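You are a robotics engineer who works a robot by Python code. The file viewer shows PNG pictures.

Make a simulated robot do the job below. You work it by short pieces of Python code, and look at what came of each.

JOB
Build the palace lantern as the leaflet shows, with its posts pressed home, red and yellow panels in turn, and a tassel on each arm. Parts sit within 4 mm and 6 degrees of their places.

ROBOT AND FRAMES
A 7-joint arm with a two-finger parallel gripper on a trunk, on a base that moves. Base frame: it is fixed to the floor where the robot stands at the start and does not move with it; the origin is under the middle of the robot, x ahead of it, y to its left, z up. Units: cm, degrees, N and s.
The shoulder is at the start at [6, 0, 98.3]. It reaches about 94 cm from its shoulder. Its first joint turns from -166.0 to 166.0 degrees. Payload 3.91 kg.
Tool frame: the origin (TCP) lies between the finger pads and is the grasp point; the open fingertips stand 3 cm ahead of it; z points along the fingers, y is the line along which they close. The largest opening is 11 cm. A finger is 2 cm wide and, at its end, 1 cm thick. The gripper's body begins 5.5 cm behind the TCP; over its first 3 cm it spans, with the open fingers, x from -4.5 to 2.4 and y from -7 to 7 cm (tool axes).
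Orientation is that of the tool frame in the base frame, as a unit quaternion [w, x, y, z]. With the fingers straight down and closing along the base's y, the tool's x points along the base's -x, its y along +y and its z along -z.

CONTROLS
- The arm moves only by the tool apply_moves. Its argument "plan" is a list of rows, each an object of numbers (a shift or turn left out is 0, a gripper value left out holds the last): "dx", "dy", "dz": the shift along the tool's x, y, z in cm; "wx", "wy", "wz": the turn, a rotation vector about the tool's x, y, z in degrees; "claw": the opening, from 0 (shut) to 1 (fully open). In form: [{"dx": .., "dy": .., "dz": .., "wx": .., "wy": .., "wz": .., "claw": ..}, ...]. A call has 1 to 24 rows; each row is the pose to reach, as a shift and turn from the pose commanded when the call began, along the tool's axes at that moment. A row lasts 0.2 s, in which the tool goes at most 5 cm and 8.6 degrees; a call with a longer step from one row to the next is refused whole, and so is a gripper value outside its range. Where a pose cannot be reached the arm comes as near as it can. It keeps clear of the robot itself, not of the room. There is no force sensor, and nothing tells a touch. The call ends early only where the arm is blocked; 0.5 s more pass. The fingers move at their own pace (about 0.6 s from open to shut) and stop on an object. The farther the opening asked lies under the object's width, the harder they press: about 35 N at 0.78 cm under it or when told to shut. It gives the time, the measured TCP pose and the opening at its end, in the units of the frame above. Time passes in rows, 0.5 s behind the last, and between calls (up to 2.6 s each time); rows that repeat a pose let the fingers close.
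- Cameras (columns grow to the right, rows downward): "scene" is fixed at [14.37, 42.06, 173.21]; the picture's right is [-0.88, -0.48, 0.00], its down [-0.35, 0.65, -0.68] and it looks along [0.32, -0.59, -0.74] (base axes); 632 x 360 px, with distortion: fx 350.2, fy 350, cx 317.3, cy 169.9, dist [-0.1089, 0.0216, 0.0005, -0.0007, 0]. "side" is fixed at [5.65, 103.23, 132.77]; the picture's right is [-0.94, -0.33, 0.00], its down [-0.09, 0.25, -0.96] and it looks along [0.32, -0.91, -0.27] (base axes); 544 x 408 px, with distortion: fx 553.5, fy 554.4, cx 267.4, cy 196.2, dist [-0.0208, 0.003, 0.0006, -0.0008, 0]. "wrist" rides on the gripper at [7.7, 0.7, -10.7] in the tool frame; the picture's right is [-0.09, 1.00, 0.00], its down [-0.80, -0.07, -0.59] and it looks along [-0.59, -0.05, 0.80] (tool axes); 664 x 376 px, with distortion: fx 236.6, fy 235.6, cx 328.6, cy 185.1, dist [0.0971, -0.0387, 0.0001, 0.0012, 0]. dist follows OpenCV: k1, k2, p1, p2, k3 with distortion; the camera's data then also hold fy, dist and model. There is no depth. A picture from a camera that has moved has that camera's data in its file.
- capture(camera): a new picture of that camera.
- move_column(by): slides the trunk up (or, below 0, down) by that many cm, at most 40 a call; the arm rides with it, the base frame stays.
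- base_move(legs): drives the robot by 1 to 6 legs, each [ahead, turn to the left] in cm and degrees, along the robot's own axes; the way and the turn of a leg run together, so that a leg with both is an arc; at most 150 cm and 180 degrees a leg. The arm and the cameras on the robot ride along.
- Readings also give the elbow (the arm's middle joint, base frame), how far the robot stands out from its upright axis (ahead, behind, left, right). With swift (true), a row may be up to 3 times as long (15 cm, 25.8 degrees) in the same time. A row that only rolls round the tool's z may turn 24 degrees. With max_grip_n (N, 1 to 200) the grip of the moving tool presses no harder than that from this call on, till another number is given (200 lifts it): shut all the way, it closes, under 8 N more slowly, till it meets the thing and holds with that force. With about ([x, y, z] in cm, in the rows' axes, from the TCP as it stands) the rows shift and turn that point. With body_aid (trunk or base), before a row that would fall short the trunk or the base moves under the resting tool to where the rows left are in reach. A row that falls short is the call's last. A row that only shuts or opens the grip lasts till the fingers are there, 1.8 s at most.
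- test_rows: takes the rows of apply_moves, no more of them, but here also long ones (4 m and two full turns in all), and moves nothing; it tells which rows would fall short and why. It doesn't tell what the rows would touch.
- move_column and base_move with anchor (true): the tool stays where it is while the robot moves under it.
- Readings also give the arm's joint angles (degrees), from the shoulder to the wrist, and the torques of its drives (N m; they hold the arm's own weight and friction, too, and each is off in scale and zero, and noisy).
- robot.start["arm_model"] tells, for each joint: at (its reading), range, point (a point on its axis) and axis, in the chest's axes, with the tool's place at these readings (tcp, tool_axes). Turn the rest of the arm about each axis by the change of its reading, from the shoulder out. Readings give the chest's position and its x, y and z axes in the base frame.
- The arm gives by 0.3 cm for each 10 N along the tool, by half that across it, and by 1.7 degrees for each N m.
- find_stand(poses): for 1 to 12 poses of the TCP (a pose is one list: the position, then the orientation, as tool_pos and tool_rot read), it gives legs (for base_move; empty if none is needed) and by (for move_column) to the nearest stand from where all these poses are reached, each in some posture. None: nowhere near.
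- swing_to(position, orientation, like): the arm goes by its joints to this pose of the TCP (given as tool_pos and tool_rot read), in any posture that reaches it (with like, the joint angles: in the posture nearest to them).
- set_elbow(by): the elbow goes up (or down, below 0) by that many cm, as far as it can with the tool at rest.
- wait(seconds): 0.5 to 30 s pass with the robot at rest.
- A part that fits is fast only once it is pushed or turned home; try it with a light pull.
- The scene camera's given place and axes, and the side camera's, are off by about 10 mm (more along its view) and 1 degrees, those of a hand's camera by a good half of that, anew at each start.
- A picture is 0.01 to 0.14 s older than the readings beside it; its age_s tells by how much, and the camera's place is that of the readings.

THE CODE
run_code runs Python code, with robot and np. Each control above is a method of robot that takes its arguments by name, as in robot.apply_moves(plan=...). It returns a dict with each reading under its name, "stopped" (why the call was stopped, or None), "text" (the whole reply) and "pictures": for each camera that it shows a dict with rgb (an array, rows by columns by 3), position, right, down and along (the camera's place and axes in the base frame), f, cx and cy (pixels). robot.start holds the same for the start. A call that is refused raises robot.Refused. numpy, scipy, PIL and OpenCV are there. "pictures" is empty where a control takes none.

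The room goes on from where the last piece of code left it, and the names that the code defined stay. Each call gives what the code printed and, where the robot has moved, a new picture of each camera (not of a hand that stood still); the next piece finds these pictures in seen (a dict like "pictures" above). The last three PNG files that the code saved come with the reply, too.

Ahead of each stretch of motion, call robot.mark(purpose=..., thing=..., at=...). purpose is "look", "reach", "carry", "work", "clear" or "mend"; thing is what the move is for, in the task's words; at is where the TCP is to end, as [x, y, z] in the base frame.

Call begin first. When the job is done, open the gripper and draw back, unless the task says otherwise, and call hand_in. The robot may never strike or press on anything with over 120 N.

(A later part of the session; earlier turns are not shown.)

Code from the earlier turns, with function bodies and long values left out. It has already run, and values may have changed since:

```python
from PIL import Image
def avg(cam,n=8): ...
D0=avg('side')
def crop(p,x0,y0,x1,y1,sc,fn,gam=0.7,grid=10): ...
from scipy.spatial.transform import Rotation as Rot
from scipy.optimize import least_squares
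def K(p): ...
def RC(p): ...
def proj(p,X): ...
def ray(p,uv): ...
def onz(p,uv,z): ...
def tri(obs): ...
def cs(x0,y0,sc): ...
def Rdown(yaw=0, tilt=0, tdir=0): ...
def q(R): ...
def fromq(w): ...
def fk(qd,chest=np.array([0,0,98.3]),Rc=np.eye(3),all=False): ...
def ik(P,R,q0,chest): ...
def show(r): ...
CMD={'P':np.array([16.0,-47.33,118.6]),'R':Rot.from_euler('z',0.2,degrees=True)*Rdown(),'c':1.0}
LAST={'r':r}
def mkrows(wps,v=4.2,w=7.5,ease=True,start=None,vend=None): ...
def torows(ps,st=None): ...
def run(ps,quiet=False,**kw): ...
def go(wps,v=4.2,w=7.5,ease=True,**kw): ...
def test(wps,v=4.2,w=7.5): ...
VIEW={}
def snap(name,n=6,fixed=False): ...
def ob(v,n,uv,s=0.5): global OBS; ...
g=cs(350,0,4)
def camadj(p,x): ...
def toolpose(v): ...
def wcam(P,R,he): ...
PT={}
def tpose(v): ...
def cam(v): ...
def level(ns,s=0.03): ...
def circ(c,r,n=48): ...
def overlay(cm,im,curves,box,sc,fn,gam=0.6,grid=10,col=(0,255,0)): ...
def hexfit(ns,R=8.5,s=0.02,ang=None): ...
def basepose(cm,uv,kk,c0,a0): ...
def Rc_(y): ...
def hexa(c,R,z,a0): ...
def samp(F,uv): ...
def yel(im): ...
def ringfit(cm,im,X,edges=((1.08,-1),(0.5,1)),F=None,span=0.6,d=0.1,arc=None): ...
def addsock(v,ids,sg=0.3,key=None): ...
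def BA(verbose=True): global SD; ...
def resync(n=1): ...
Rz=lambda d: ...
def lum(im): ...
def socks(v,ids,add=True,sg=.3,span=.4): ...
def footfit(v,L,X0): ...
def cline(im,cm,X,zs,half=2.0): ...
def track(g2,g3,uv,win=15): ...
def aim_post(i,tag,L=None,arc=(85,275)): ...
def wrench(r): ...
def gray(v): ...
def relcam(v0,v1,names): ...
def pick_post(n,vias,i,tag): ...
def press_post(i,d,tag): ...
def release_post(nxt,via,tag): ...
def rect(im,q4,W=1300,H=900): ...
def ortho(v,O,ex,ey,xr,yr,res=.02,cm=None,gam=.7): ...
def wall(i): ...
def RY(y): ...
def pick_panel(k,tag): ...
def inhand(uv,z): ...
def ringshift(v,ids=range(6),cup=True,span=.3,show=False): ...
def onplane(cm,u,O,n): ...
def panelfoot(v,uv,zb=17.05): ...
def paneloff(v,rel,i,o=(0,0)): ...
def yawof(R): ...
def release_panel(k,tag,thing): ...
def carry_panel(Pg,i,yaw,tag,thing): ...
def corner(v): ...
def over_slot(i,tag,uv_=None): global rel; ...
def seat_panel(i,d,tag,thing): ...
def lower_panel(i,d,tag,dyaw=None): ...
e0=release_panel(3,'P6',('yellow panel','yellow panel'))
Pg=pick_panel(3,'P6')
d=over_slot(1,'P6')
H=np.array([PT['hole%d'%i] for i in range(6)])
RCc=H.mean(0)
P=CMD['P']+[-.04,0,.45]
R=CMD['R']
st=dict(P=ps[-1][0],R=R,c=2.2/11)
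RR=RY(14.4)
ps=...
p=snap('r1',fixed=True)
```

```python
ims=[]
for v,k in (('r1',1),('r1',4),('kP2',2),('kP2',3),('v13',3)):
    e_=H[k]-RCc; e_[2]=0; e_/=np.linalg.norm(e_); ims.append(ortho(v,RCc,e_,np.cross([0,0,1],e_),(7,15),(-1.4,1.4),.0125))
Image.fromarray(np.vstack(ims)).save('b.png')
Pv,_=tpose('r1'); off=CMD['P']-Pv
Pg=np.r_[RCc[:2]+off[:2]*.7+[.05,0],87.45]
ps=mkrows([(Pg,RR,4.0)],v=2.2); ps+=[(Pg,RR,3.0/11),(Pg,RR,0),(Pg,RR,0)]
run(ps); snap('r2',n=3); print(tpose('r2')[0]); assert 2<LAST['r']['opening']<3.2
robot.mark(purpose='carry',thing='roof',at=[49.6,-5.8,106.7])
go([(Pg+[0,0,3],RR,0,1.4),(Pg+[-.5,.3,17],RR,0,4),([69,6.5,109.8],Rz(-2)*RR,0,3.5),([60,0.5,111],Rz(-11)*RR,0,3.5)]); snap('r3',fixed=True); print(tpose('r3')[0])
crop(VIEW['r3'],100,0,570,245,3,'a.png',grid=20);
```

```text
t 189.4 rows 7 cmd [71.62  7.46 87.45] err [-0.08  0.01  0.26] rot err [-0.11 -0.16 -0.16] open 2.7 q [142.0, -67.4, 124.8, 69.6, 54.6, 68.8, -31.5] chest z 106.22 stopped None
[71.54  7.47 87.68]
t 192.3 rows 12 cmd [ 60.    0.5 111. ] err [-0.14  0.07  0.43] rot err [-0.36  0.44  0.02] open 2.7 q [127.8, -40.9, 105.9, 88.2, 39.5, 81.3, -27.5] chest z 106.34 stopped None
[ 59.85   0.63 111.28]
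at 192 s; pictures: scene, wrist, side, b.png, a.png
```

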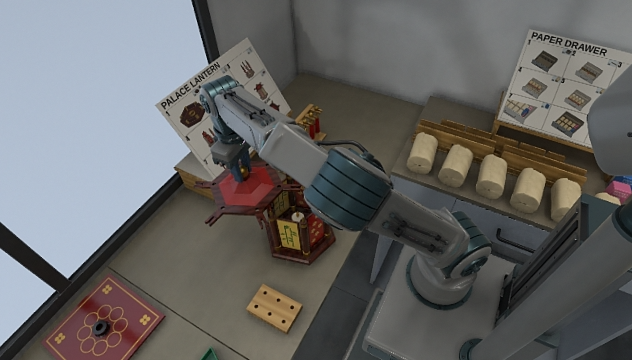

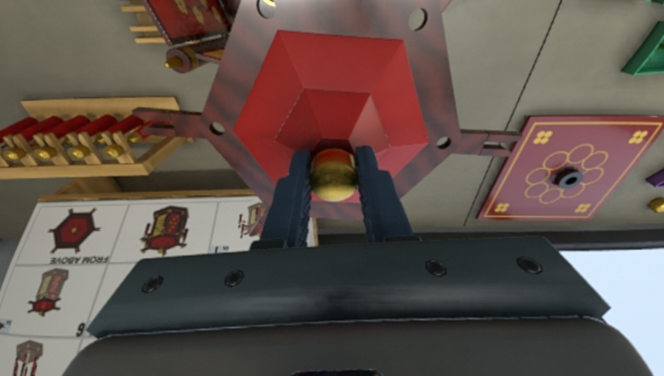

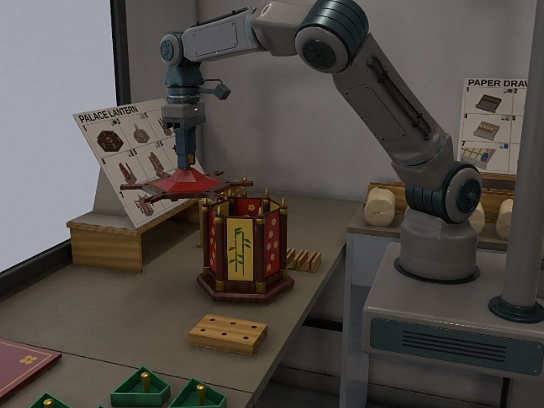

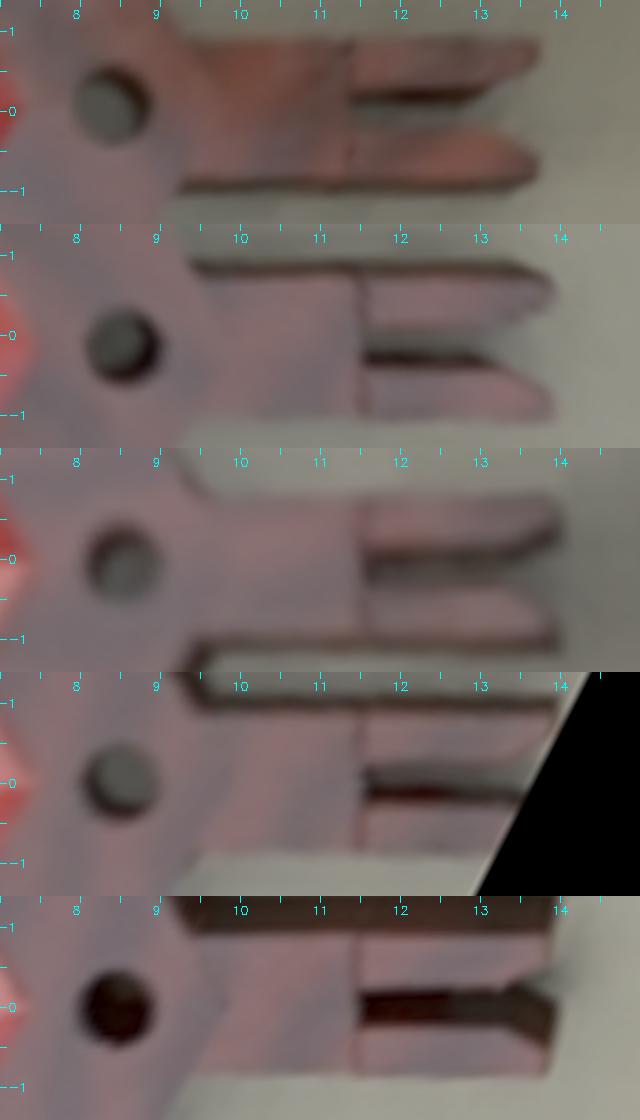

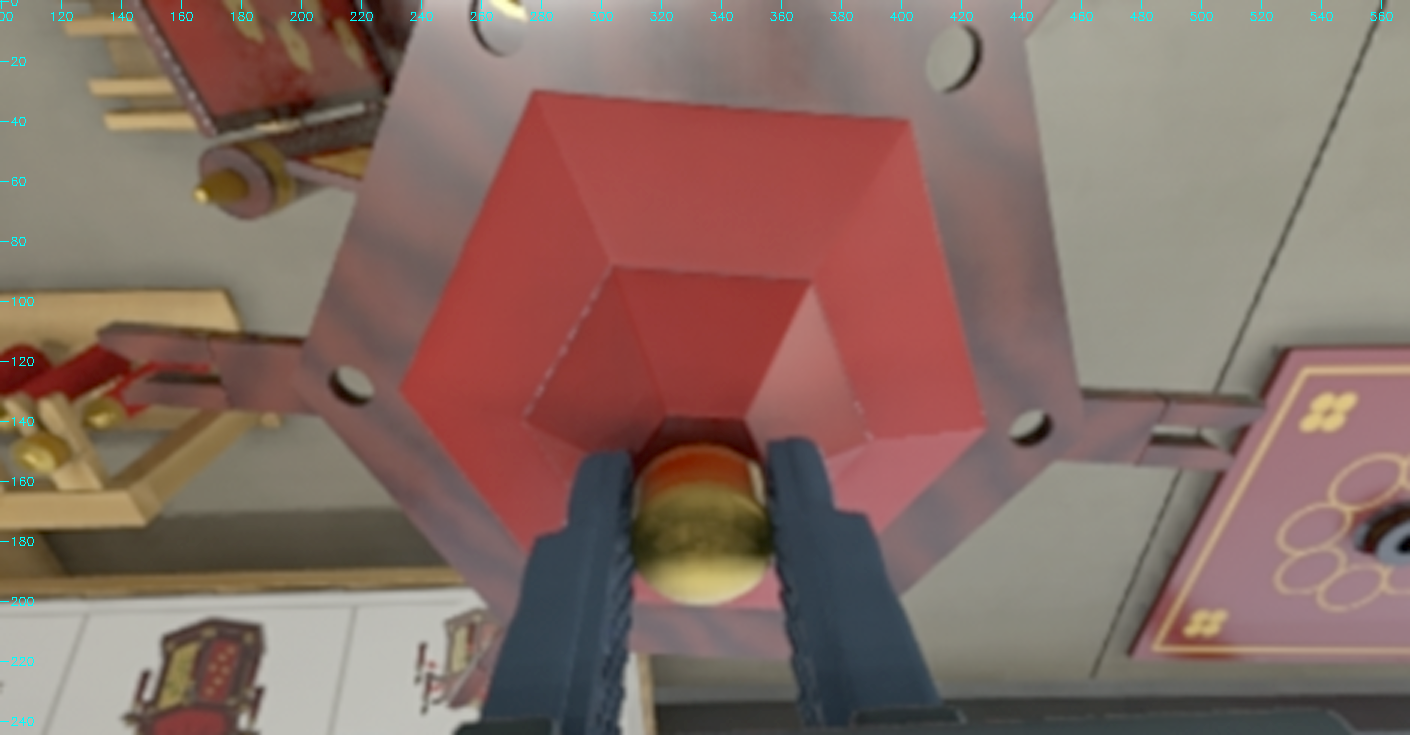

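```python
R3=cs(100,0,3)
hu={3:R3(953,59),4:R3(1030,427),1:R3(351,385)}; cu={2:R3(533,91),3:R3(909,121),4:R3(985,429),1:R3(401,386)}
def rooffit(cm,hu,cu,x0):
    def fun(x):
        M=Rot.from_rotvec(np.radians([x[3],x[4],0]))*Rz(x[5]); out=[]
        for D_,r_ in ((hu,8.49),(cu,x[6])):
            for k,u in D_.items():
                t=np.radians(-60*k); out.append(proj(cm,x[:3]+M.apply([r_*np.cos(t),r_*np.sin(t),0]))[0]-u)
        return np.concatenate(out)
    s=least_squares(fun,x0); return s.x,np.abs(s.fun).max()
x,e_=rooffit(cam('r3'),hu,cu,[60,.5,104.5,0,0,-35.6,7.3]); print(x,e_)
Pv,Rv=tpose('r3'); Mroof=Rot.from_rotvec(np.radians([x[3],x[4],0]))*Rz(x[5]); relP=Rv.inv().apply(x[:3]-Pv); relR=Rv.inv()*Mroof; print('in hand',relP)
P2,R2=tpose('r2'); print('from the pick',R2.inv().apply(RCc-P2), np.degrees(((R2*relR)*Rz(-24.63).inv()).as_rotvec()))
print(np.abs(VIEW['r2']['rgb'][40:130,290:390].astype(float)-VIEW['r3']['rgb'][40:130,290:390]).mean(), track(gray('r2'),gray('r3'),list(cu.values()),11)-np.array(list(cu.values())))
# pin tips seen in earlier wrist views
def pintip(v,i):
    cm=cam(v); X=np.r_[PT['b%d'%i][:2],100.72]; u=proj(cm,X)[0]
    if not(10<u[0]<650 and 10<u[1]<230): return None
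    return u
ims=[]
for v in ('hP6','hP5','hP4','hP3'):
    c=overlay(cam(v),VIEW[v],[np.r_[PT['b%d'%i][:2],100.72][None] for i in range(6)],(160,0,500,180),2,'a.png',grid=0); ims.append(c)
Image.fromarray(np.vstack([np.hstack(ims[:2]),np.hstack(ims[2:])])).save('a.png')
overlay(cam('D'),VIEW['r3_d'],[np.r_[PT['b%d'%i][:2],100.8][None] for i in range(6)],(195,180,295,225),13,'b.png');
```

```text
[ 59.88   0.58 104.4    0.37   0.98 -35.71   7.34] 0.7586510485761266
in hand [-0.06 -0.05  6.88]
from the pick [ 0.08 -0.01  6.69] [ 0.45  0.58 -0.23]
12.541222222222222 [[-12.6   30.78]
 [ -4.64   0.33]
 [-65.79   8.5 ]
 [ 68.29 -32.56]]
at 192 s; pictures: a.png, b.png
```

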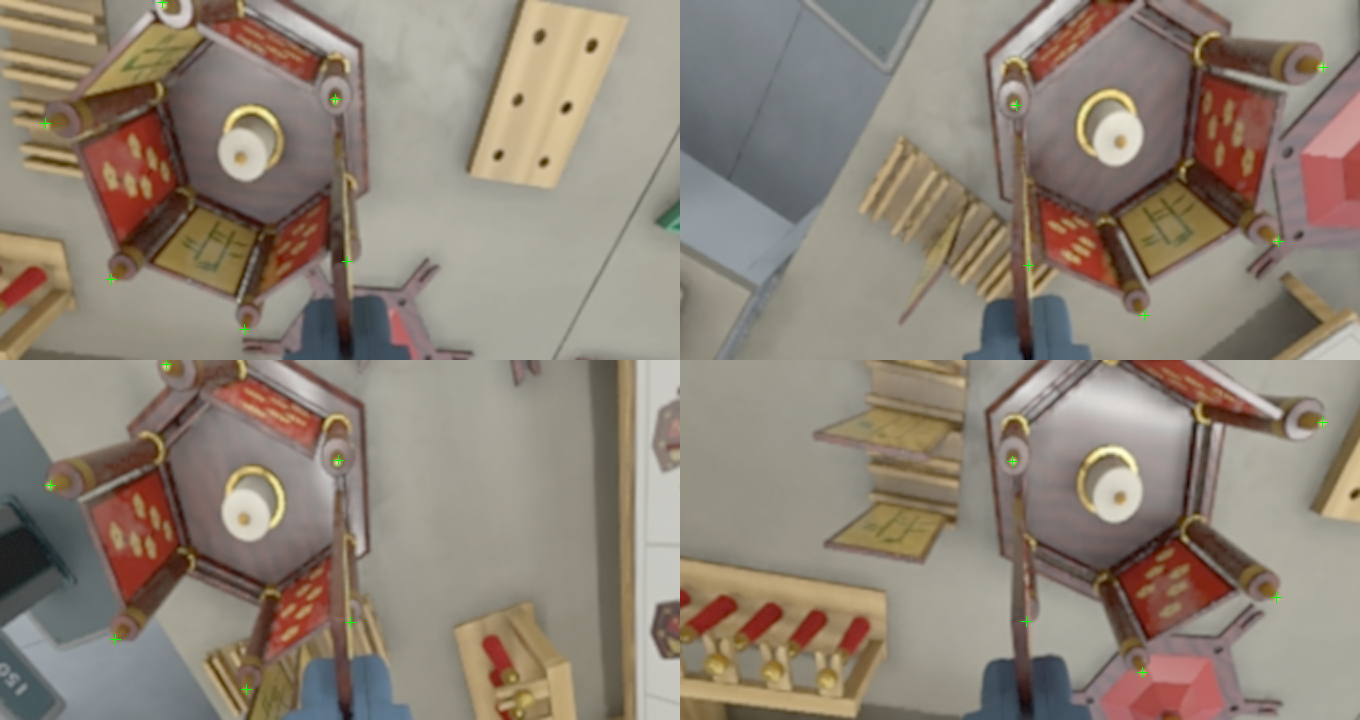

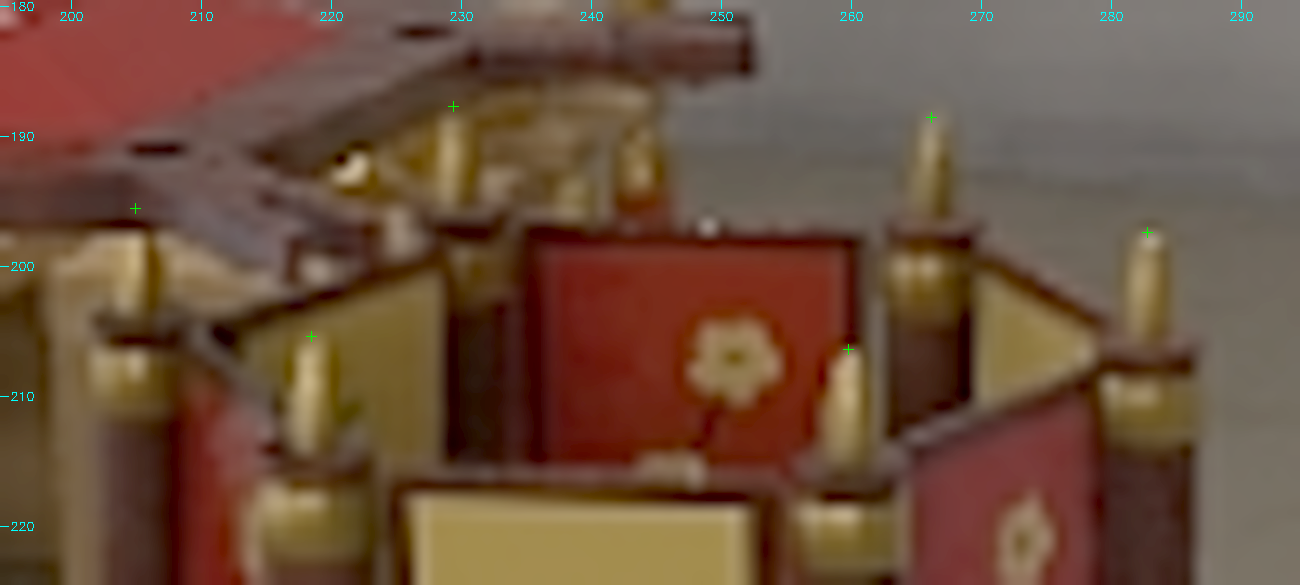

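```python
LC=np.mean([PT['b%d'%i] for i in range(6)],0); A0=np.mean([(np.degrees(np.arctan2(*(PT['b%d'%i]-LC)[1::-1]))+60*i)%360 for i in range(6)]); print(LC,A0)
want=Rz(A0-240)   # roof hole0 direction
corr=want*Mroof.inv(); rv=corr.as_rotvec(); print(np.degrees(rv))
dyaw=A0-240-x[5]
Rn=Rot.from_rotvec(np.radians([-.25,-.7,0]))*Rz(dyaw)*CMD['R']
Ra=Rot.from_rotvec(np.radians([-.25,-.7,0]))*Rz(dyaw)*Rv
T=np.r_[LC[:2],102.2]-Ra.apply(relP)+(CMD['P']-Pv)*[.7,.5,.7]; print(T,dyaw)
go([(T+[1.5,.9,1.3],Rn,0,3.5),(T,Rn,0,1.3)]); snap('r4',fixed=True)
Pv,Rv=tpose('r4'); Cr=Pv+Rv.apply(relP); Mr=Rv*relR; print('roof',Cr,np.degrees((Mr*want.inv()).as_rotvec()))
HH=np.array([Cr+Mr.apply([8.49*np.cos(t),8.49*np.sin(t),0]) for t in np.radians(-60*np.arange(6))])
overlay(cam('D'),VIEW['r4_d'],[np.r_[PT['b%d'%i][:2],100.8][None] for i in range(6)]+[(circ(h_,.47),(255,255,0)) for h_ in HH],(175,160,315,230),10,'b.png')
overlay(cam('r4'),VIEW['r4'],[np.r_[PT['b%d'%i][:2],100.72][None] for i in range(6)]+[(circ(h_,.47),(255,255,0)) for h_ in HH]+[(PT[n][None],(255,0,255)) for n in('t0','t1','t2','t3','t4','t5','trk','trk2','hD','hE','rack4')],(0,0,664,245),2,'a.png',grid=20);
```

```text
[49.57 -5.8  84.45] 194.36793539928271
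[-0.45 -0.95 -9.93]
[ 49.57  -5.78 108.88] -9.925889347641629
t 193.9 rows 6 cmd [ 49.57  -5.78 108.88] err [-0.09  0.05  0.18] rot err [-0.24  0.16  0.2 ] open 2.7 q [113.4, -32.2, 91.5, 112.4, 34.5, 69.7, -27.8] chest z 106.34 stopped None
roof [ 49.59  -5.8  102.15] [0.24 0.01 0.16]
at 194 s; pictures: scene, wrist, side, b.png, a.png
```

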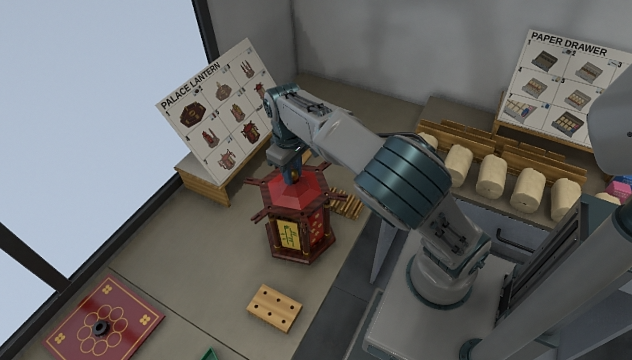

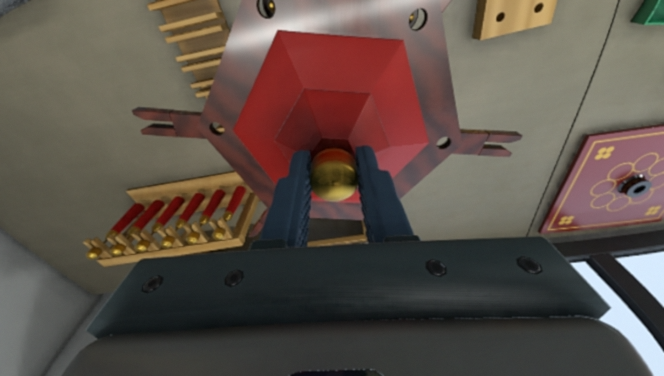

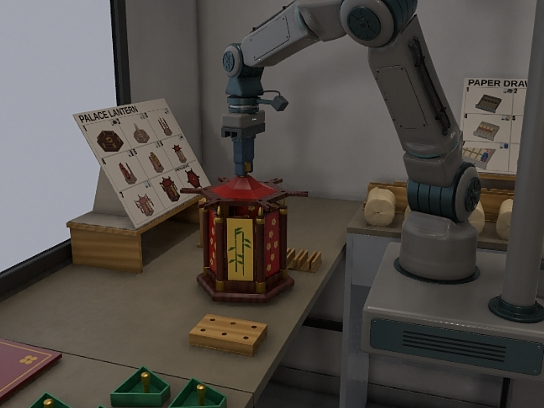

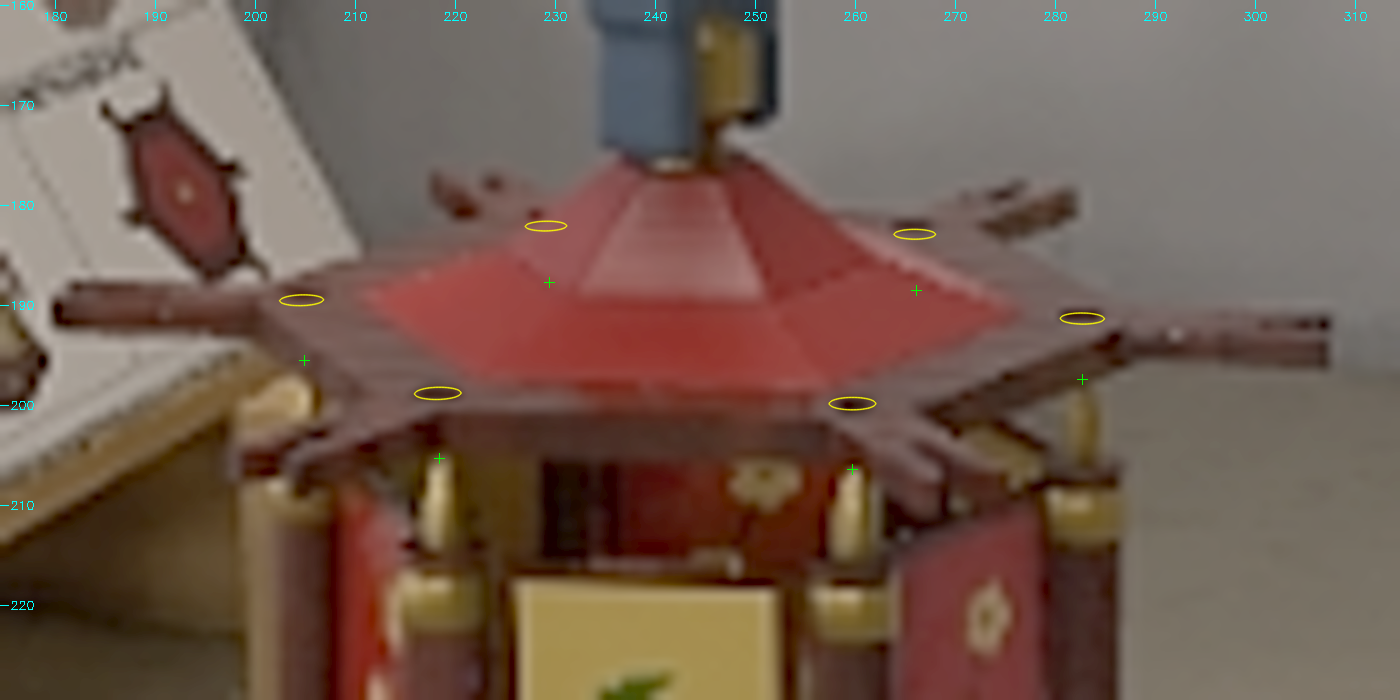

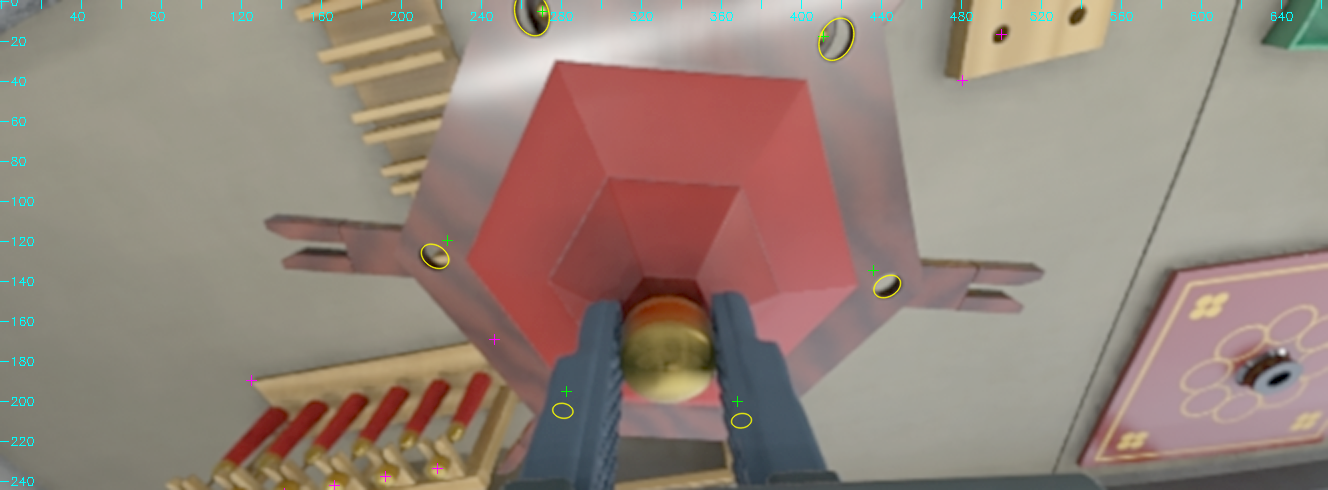

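```python
robot.mark(purpose='work',thing='roof',at=[49.6,-5.8,106.75])
P=CMD['P'].copy(); R=Rz(-.1)*CMD['R']
go([(P+[.03,0,-1.3],R,0)],v=.5,ease=False); snap('t',n=2); lag=tpose('t')[0][2]-CMD['P'][2]; print('lag',lag,LAST['r']['joint torques']); assert lag<.45
go([(np.r_[P[:2]+[.05,0],106.0],R,0)],v=.55,ease=False); snap('r5',fixed=True); Pv,Rv=tpose('r5'); print('roof',Pv+Rv.apply(relP),LAST['r']['joint torques'])
crop(VIEW['r5_d'],175,165,315,235,10,'b.png'); crop(VIEW['r5'],100,0,570,245,3,'a.png',grid=20);
```

```text
t 194.9 rows 3 cmd [ 49.6   -5.78 107.58] err [-0.18  0.12  0.19] rot err [-0.24  0.16  0.3 ] open 2.7 q [114.4, -32.7, 93.1, 113.8, 35.6, 67.9, -28.5] chest z 106.34 stopped None
lag 0.1148143159129944 [0.52, 13.87, -5.29, -6.4, 0.06, -0.07, 0.05]
t 195.7 rows 3 cmd [ 49.62  -5.78 106.  ] err [-0.07  0.    0.81] rot err [-0.35  0.17  0.18] open 2.7 q [115.6, -33.2, 94.6, 114.5, 36.5, 66.5, -29.2] chest z 106.27 stopped None
roof [49.73 -5.92 99.95] [1.12, 10.57, -2.26, -2.43, -0.05, -0.21, 0.0]
at 196 s; pictures: scene, wrist, side, b.png, a.png
```

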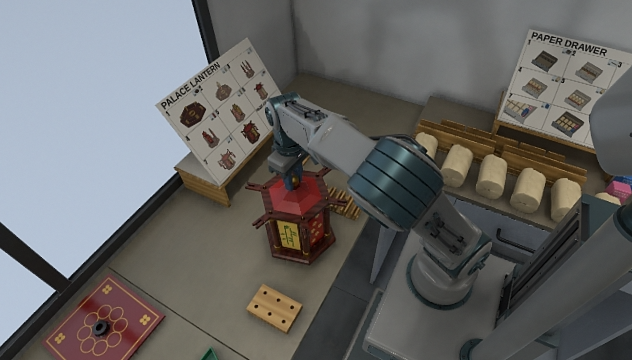

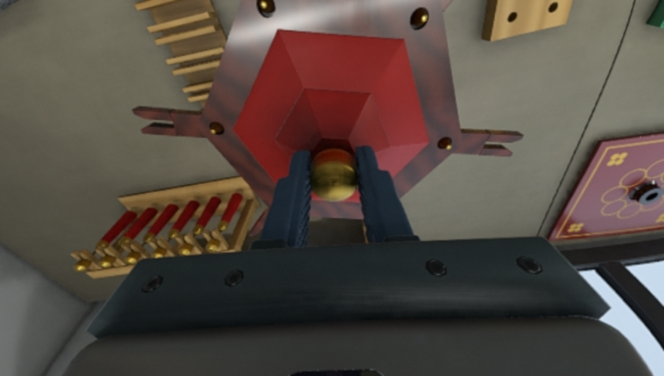

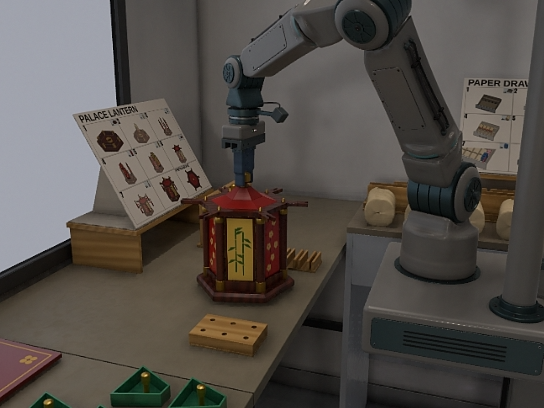

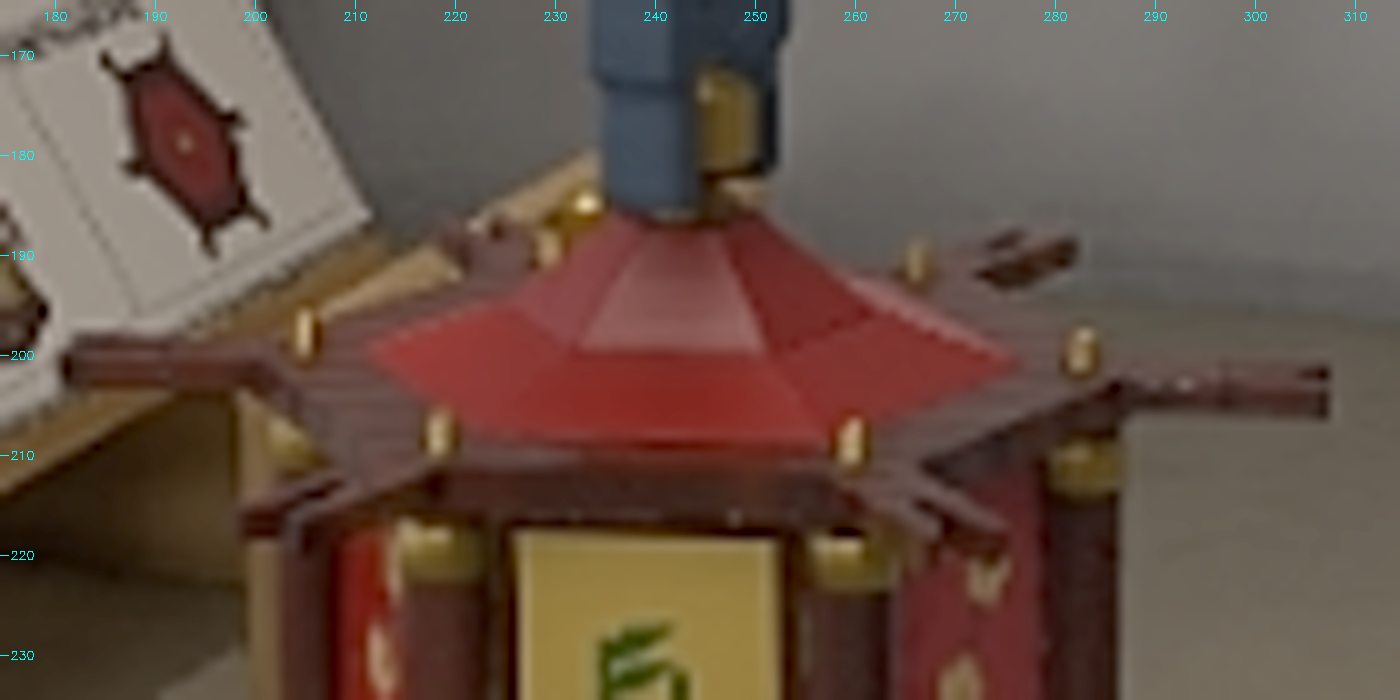

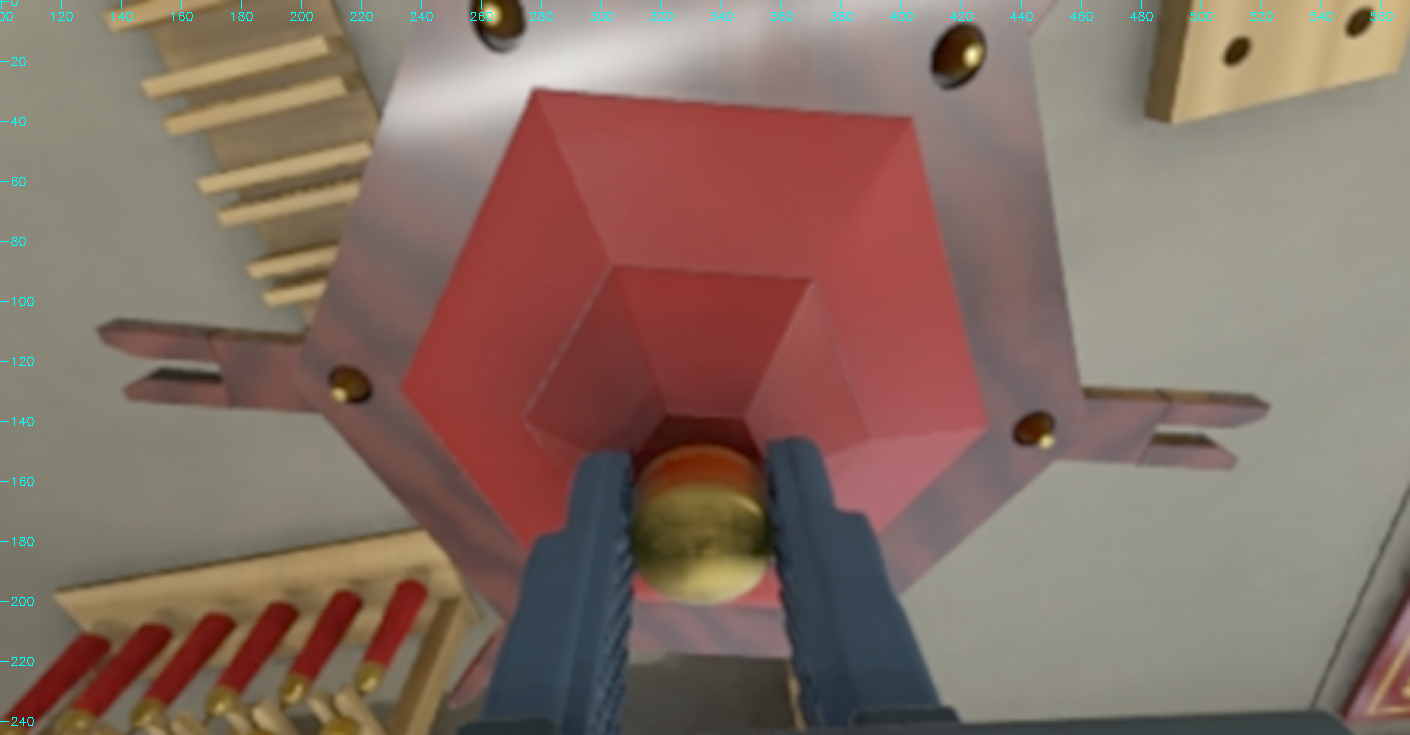

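```python
ch=np.array(LAST['r']['chest position']); qa=np.array(LAST['r']['joint angles'])
qa,_=ik(np.array([49.6,-5.8,112]),CMD['R'],qa,ch) if 0 else (qa,0)
def ik2(P,R,q0):
    Rm=R.as_matrix()
    def f(x):
        p,r=fk(x,ch); return np.r_[p-P,Rot.from_matrix(r@Rm.T).as_rotvec()*57.3*0.5,0.003*(x-q0)]
    return least_squares(f,q0).x
qa=ik2(np.array([49.6,-5.8,111.5]),CMD['R'],qa)
Tt=np.array([66.1,-26.7,101.5]); qb=ik2(Tt,Rdown(0),np.array([20,45,0,70,0,70,-20.])); print(qa,qb)
for s_ in np.linspace(0,1,9):
    P_,R_,J_=fk(qa+(qb-qa)*s_,ch,all=True); print(round(s_,2),P_,'tip',P_+3*R_[:,2],'elbow',J_[3])
print([PT['t%d'%i] for i in range(6)])
```

```text
[112.26 -31.23  89.46 109.52  33.15  72.96 -26.52] [ 20.2   41.25  -0.01  72.03   0.01  66.72 -20.22]
0.0 [ 49.6  -5.8 111.5] tip [ 49.64  -5.8  108.5 ] elbow [ 19.3   11.35 138.78]
0.12 [ 50.2   -6.75 119.38] tip [ 50.76  -6.65 116.43] elbow [ 14.53   7.28 141.76]
0.25 [ 50.49  -9.69 124.9 ] tip [ 51.4   -9.4  122.06] elbow [ 11.74   1.81 143.62]
0.38 [ 51.46 -14.04 127.35] tip [ 52.56 -13.58 124.6 ] elbow [ 11.29  -4.2  144.33]
0.5 [ 53.59 -18.78 126.47] tip [ 54.71 -18.18 123.75] elbow [ 13.2   -9.83 143.9 ]
0.62 [ 56.7  -22.84 122.53] tip [ 57.7  -22.19 119.78] elbow [ 17.15 -14.25 142.38]
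0.75 [ 60.2  -25.55 116.3 ] tip [ 60.95 -24.95 113.46] elbow [ 22.55 -16.8  139.86]
0.88 [ 63.44 -26.75 108.89] tip [ 63.83 -26.36 105.94] elbow [ 28.62 -17.09 136.47]
1.0 [ 66.1 -26.7 101.5] tip [ 66.1 -26.7  98.5] elbow [ 34.53 -15.06 132.36]
[array([ 66.09, -26.71,  93.72]), array([ 66.07, -30.91,  93.75]), array([ 66.18, -35.13,  93.76]), array([ 66.25, -39.34,  93.75]), array([ 66.26, -43.59,  93.76]), array([ 66.25, -47.81,  93.76])]
at 196 s; pictures: none, as the robot has not moved
```

```python
robot.mark(purpose='clear',thing='roof',at=[49.6,-5.8,111.5])
R=CMD['R']; P=np.r_[CMD['P'][:2],106.55]
ps=[(P,R,3.0/11),(P+[0,0,.1],R,3.8/11)]; st=dict(P=ps[-1][0],R=R,c=3.8/11)
ps+=mkrows([(np.r_[P[:2],110.2],R,3.8,2.6),(np.r_[P[:2],112.2],R,2.8,2.6)],start=st,ease=False)
run(ps)
robot.mark(purpose='reach',thing='tassel',at=[66.1,-26.7,96.2])
Tt=np.array([66.1,-26.7,101.5]); RT=RY(0)
r=robot.swing_to(position=Tt.tolist(),orientation=q(RT),like=qb.tolist()); show(r); LAST['r']=r
CMD['P']=Tt.copy(); CMD['R']=RT; assert not r['stopped']
p=snap('u1',fixed=True); Pv,Rv=tpose('u1'); print(Pv,np.degrees((Rv*RT.inv()).as_rotvec()))
overlay(cam('u1'),p,[PT['t%d'%i][None] for i in range(6)],(90,20,400,200),4,'a.png',grid=20)
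crop(D0,195,175,255,250,14,'b.png',grid=5);
```

```text
t 197.2 rows 5 cmd [ 49.62  -5.78 112.2 ] err [ 0.07 -0.09  0.27] rot err [-0.25 -0.07  0.18] open 2.75 q [111.8, -30.4, 88.8, 108.7, 31.9, 73.7, -25.8] chest z 106.27 stopped None
{'stopped': None, 'time_s': 201.2, 'tool_pos': [66.23, -26.71, 101.49], 'tool_rot': [0.002, 0.002, 1.0, 0.001], 'opening': 2.75, 'joint angles': [21.3, 41.2, 1.4, 72.3, -0.8, 66.5, -19.4], 'elbow': [34.43, -15.41, 132.12], 'robot x, y, heading': [2.37, -5.77, 0.1], 'chest position': [2.46, -5.51, 106.28]}
[ 66.2  -26.7  101.47] [-0.12 -0.13 -0.14]
at 201 s; pictures: scene, wrist, side, a.png, b.png
```

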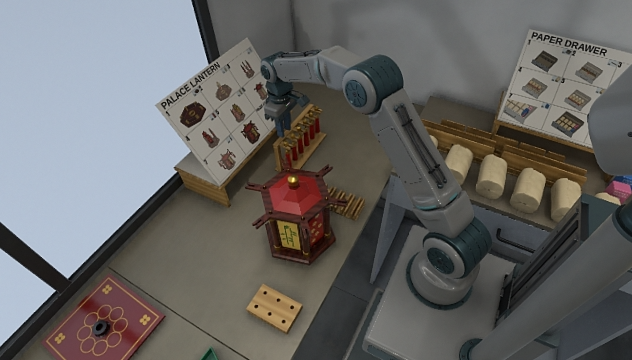

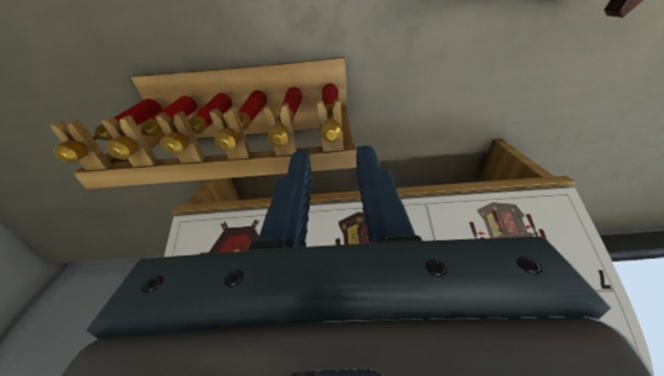

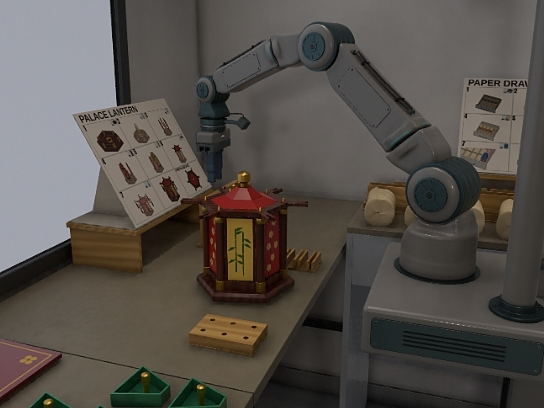

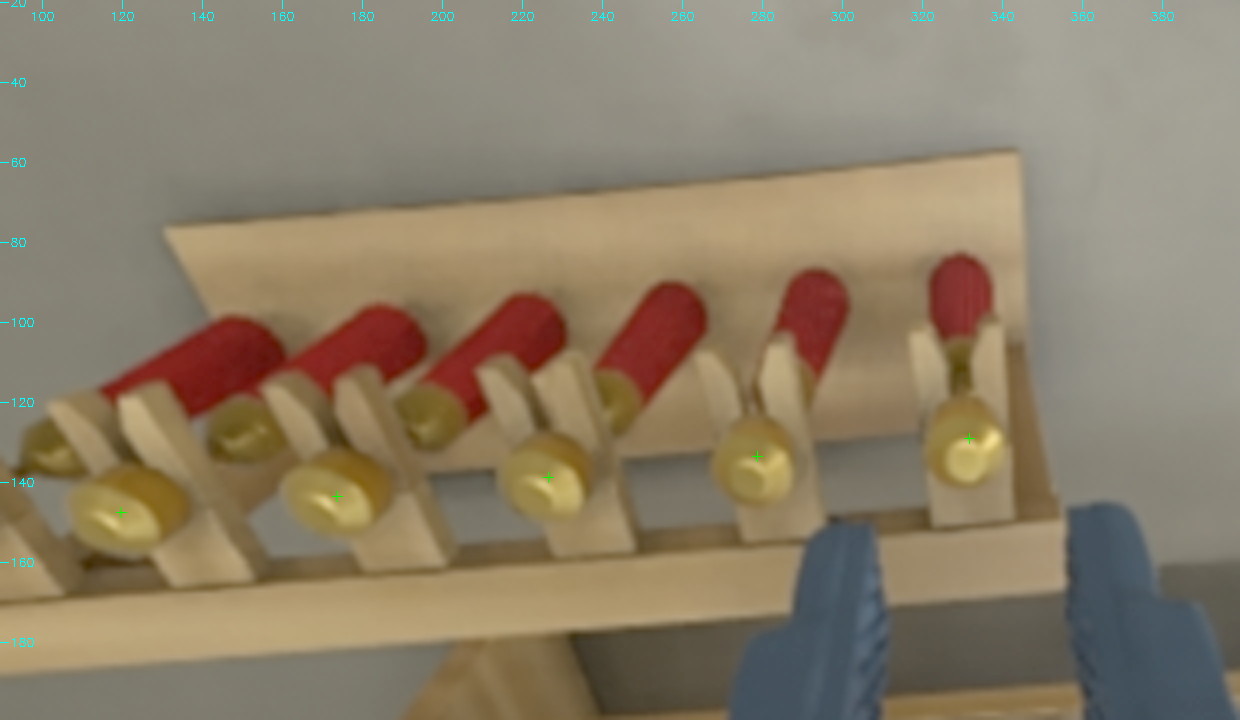

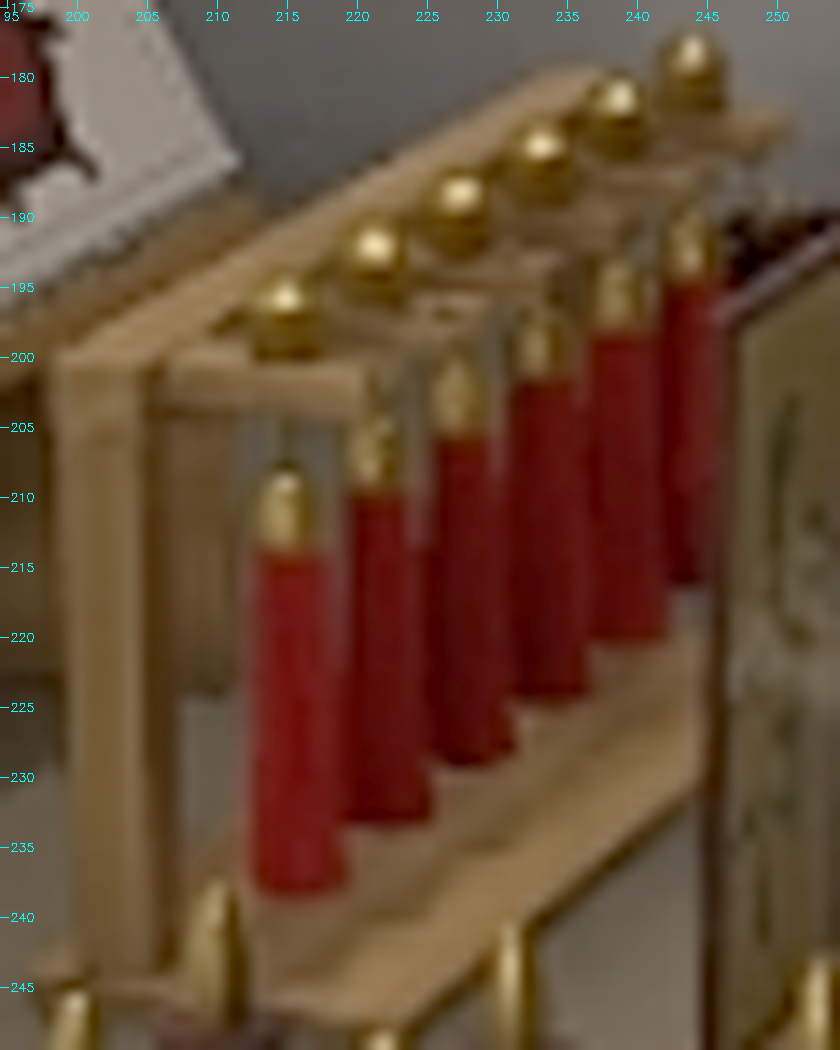

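```python
U=cs(90,20,4); Dd=cs(195,175,14)
for n,u in dict(trktop=U(1064,589),trk=U(1018,151),trk2=U(163,228),rail=U(1059,519),fork=U(1014,520),fork2=U(933,526)).items(): ob('u1',n,u,.6)
ob('D','trktop',Dd(52,355),.6); ob('D','rail',Dd(160,364),.6)
ob('v10','trktop',cs(100,0,2)(881,301),.7); ob('v10','rail',cs(100,0,2)(841,303),1)
ob('v1','rail',g(801,739),.8)
for i,u in enumerate([U(965,441),U(753,461),U(544,477),U(337,492),U(129,508)]): ob('u1','t%d'%i,u,.7)
BA()
for n in ('trktop','rail','trk','t0','t1','t2','t3','t4','t5'): print(n,PT[n],SD[n])
zf=PT['rail'][2]; cm=cam('u1'); print('fork',onz(cm,[U(1014,520),U(933,526),U(915,334),U(997,322)],zf))
def bead(X,zf,r=.75,h=1.0): return [circ([X[0],X[1],zf],r),(circ([X[0],X[1],zf+h],r),(255,0,255))]
cv_=sum([bead(PT['t%d'%i],zf) for i in range(6)],[])
overlay(cam('u1'),VIEW['u1'],cv_,(150,95,360,160),7,'a.png'); overlay(cam('D'),D0,cv_,(195,175,255,215),22,'b.png',grid=5);
overlay(cam('v11'),VIEW['v11'],cv_,(540,50,664,340),4,'c.png');
```

```text
big D rail [-1.56 -0.07]
  big tool W None LA [ 0.59 -0.88]
  big tool W None LB [1.17 0.51]
  big tool W None RB [-0.95  0.8 ]
rms 0.39 he [-0.26 -0.36  0.7   0.26  0.09  0.01] +- [0.03 0.08 0.11 0.08 0.07 0.06] tip -0.03 S [-0.5   0.17  1.67  0.01 -0.94  1.  ] D [-0.3   0.11  1.72  0.25  0.08 -0.08] t 2.4
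trktop [ 70.09 -24.82  93.17] [0.09 0.06 0.16]
rail [ 68.33 -24.89  93.12] [0.09 0.06 0.17]
trk [ 63.28 -24.87  80.37] [0.08 0.07 0.2 ]
t0 [ 66.13 -26.74  93.69] [0.07 0.06 0.15]
t1 [ 66.16 -31.    93.69] [0.08 0.08 0.17]
t2 [ 66.17 -35.2   93.71] [0.09 0.1  0.17]
t3 [ 66.19 -39.32  93.71] [0.09 0.1  0.16]
t4 [ 66.22 -43.48  93.69] [0.09 0.12 0.16]
t5 [ 66.29 -47.84  93.71] [0.18 0.16 0.17]
fork [[ 68.26 -25.87  93.12]
 [ 68.24 -27.62  93.12]
 [ 64.16 -27.53  93.12]
 [ 64.08 -25.97  93.12]]
at 201 s; pictures: a.png, b.png, c.png
```

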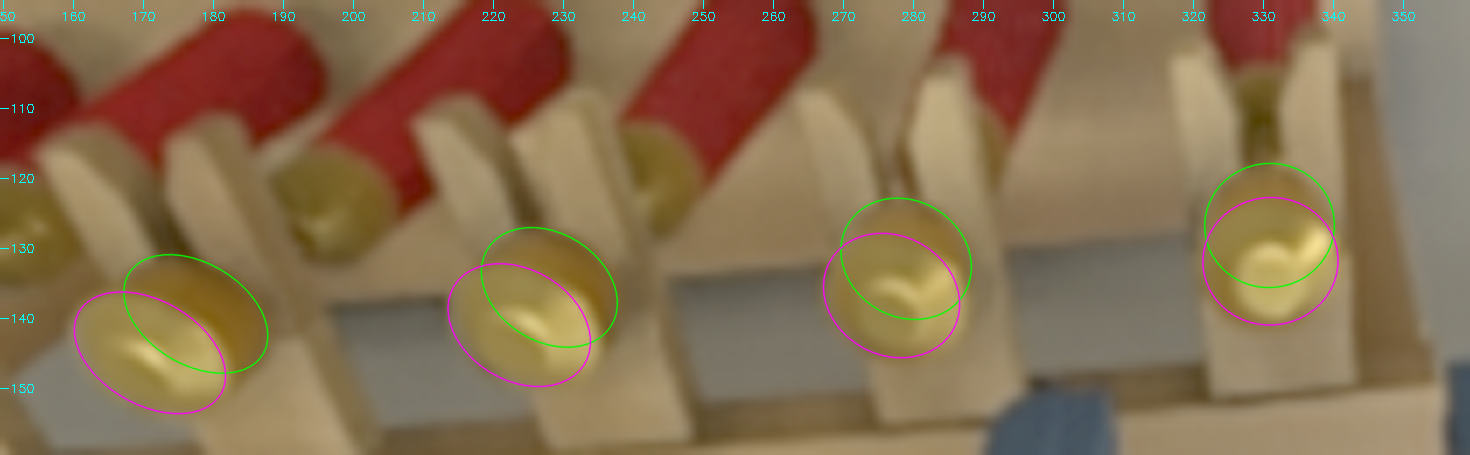

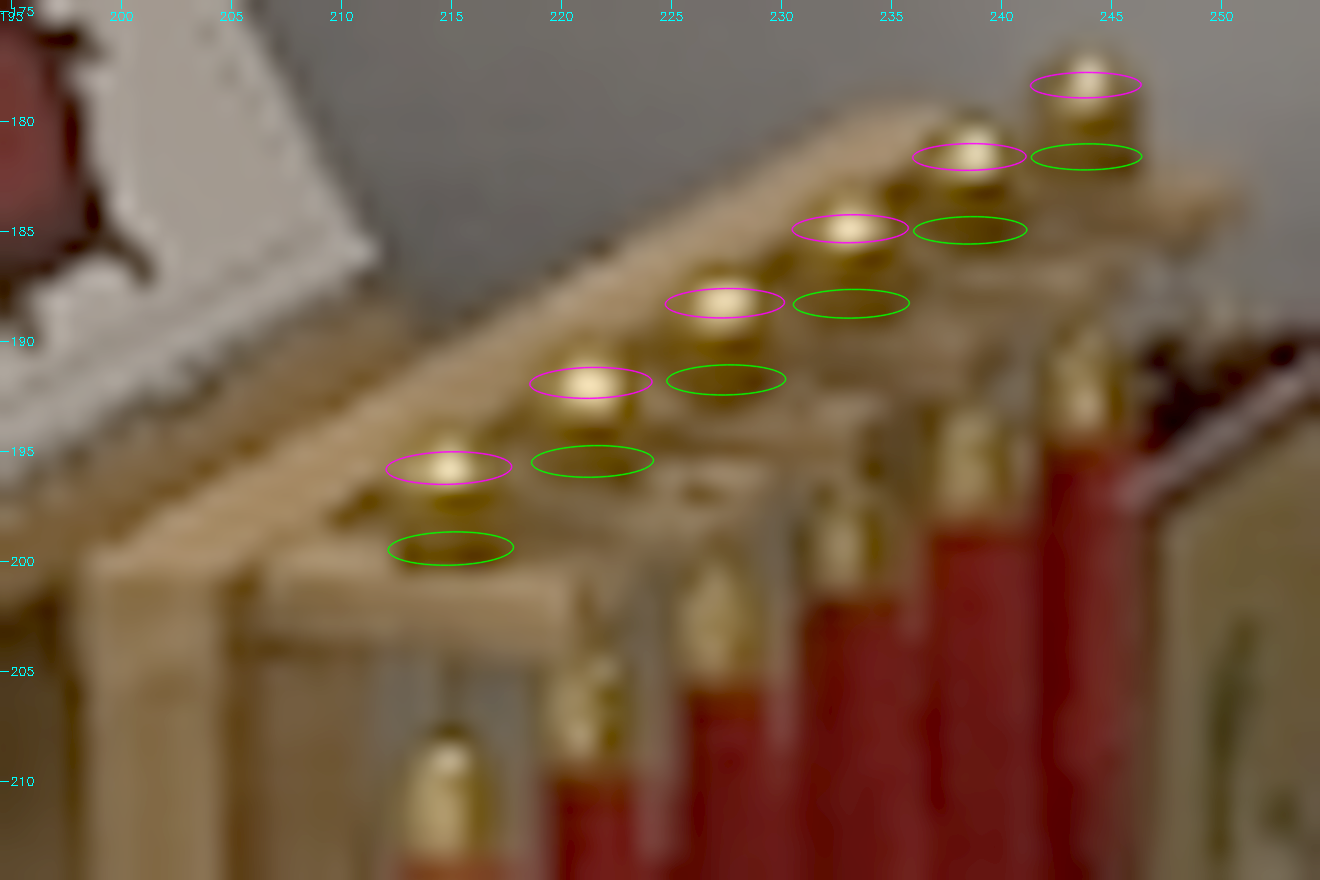

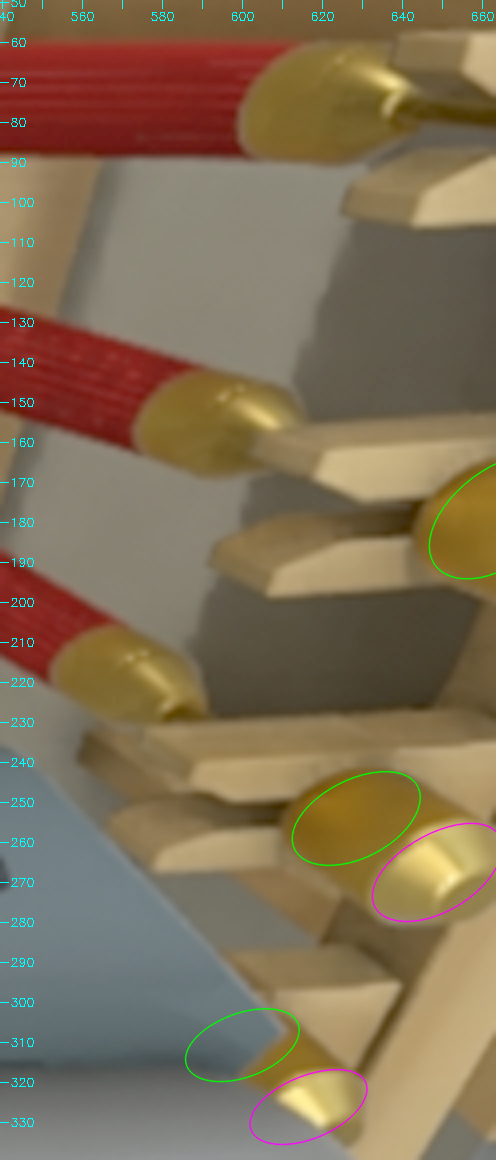

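```python
Pv,_=tpose('u1'); off=CMD['P']-Pv; print(off)
robot.mark(purpose='reach',thing='tassel',at=[66.1,-26.7,96.2])
Pg=np.r_[PT['t0'][:2]+off[:2]*.5+[.05,0],96.15]
run(mkrows([(Pg,RT,2.4)],v=2.0)); snap('u2',n=3); print(tpose('u2')[0])
cv_=bead(PT['t0'],93.05)
overlay(cam('u2'),VIEW['u2'],cv_,(270,90,400,210),7,'a.png');
```

```text
[-0.07 -0.03  0.01]
t 202.7 rows 4 cmd [ 66.14 -26.76  96.15] err [ 0.12 -0.02  0.03] rot err [-0.14 -0.06 -0.24] open 2.4 q [21.4, 44.5, 1.3, 75.3, -0.9, 60.3, -19.5] chest z 106.28 stopped None
[ 66.23 -26.84  96.14]
at 203 s; pictures: scene, wrist, side, a.png
```

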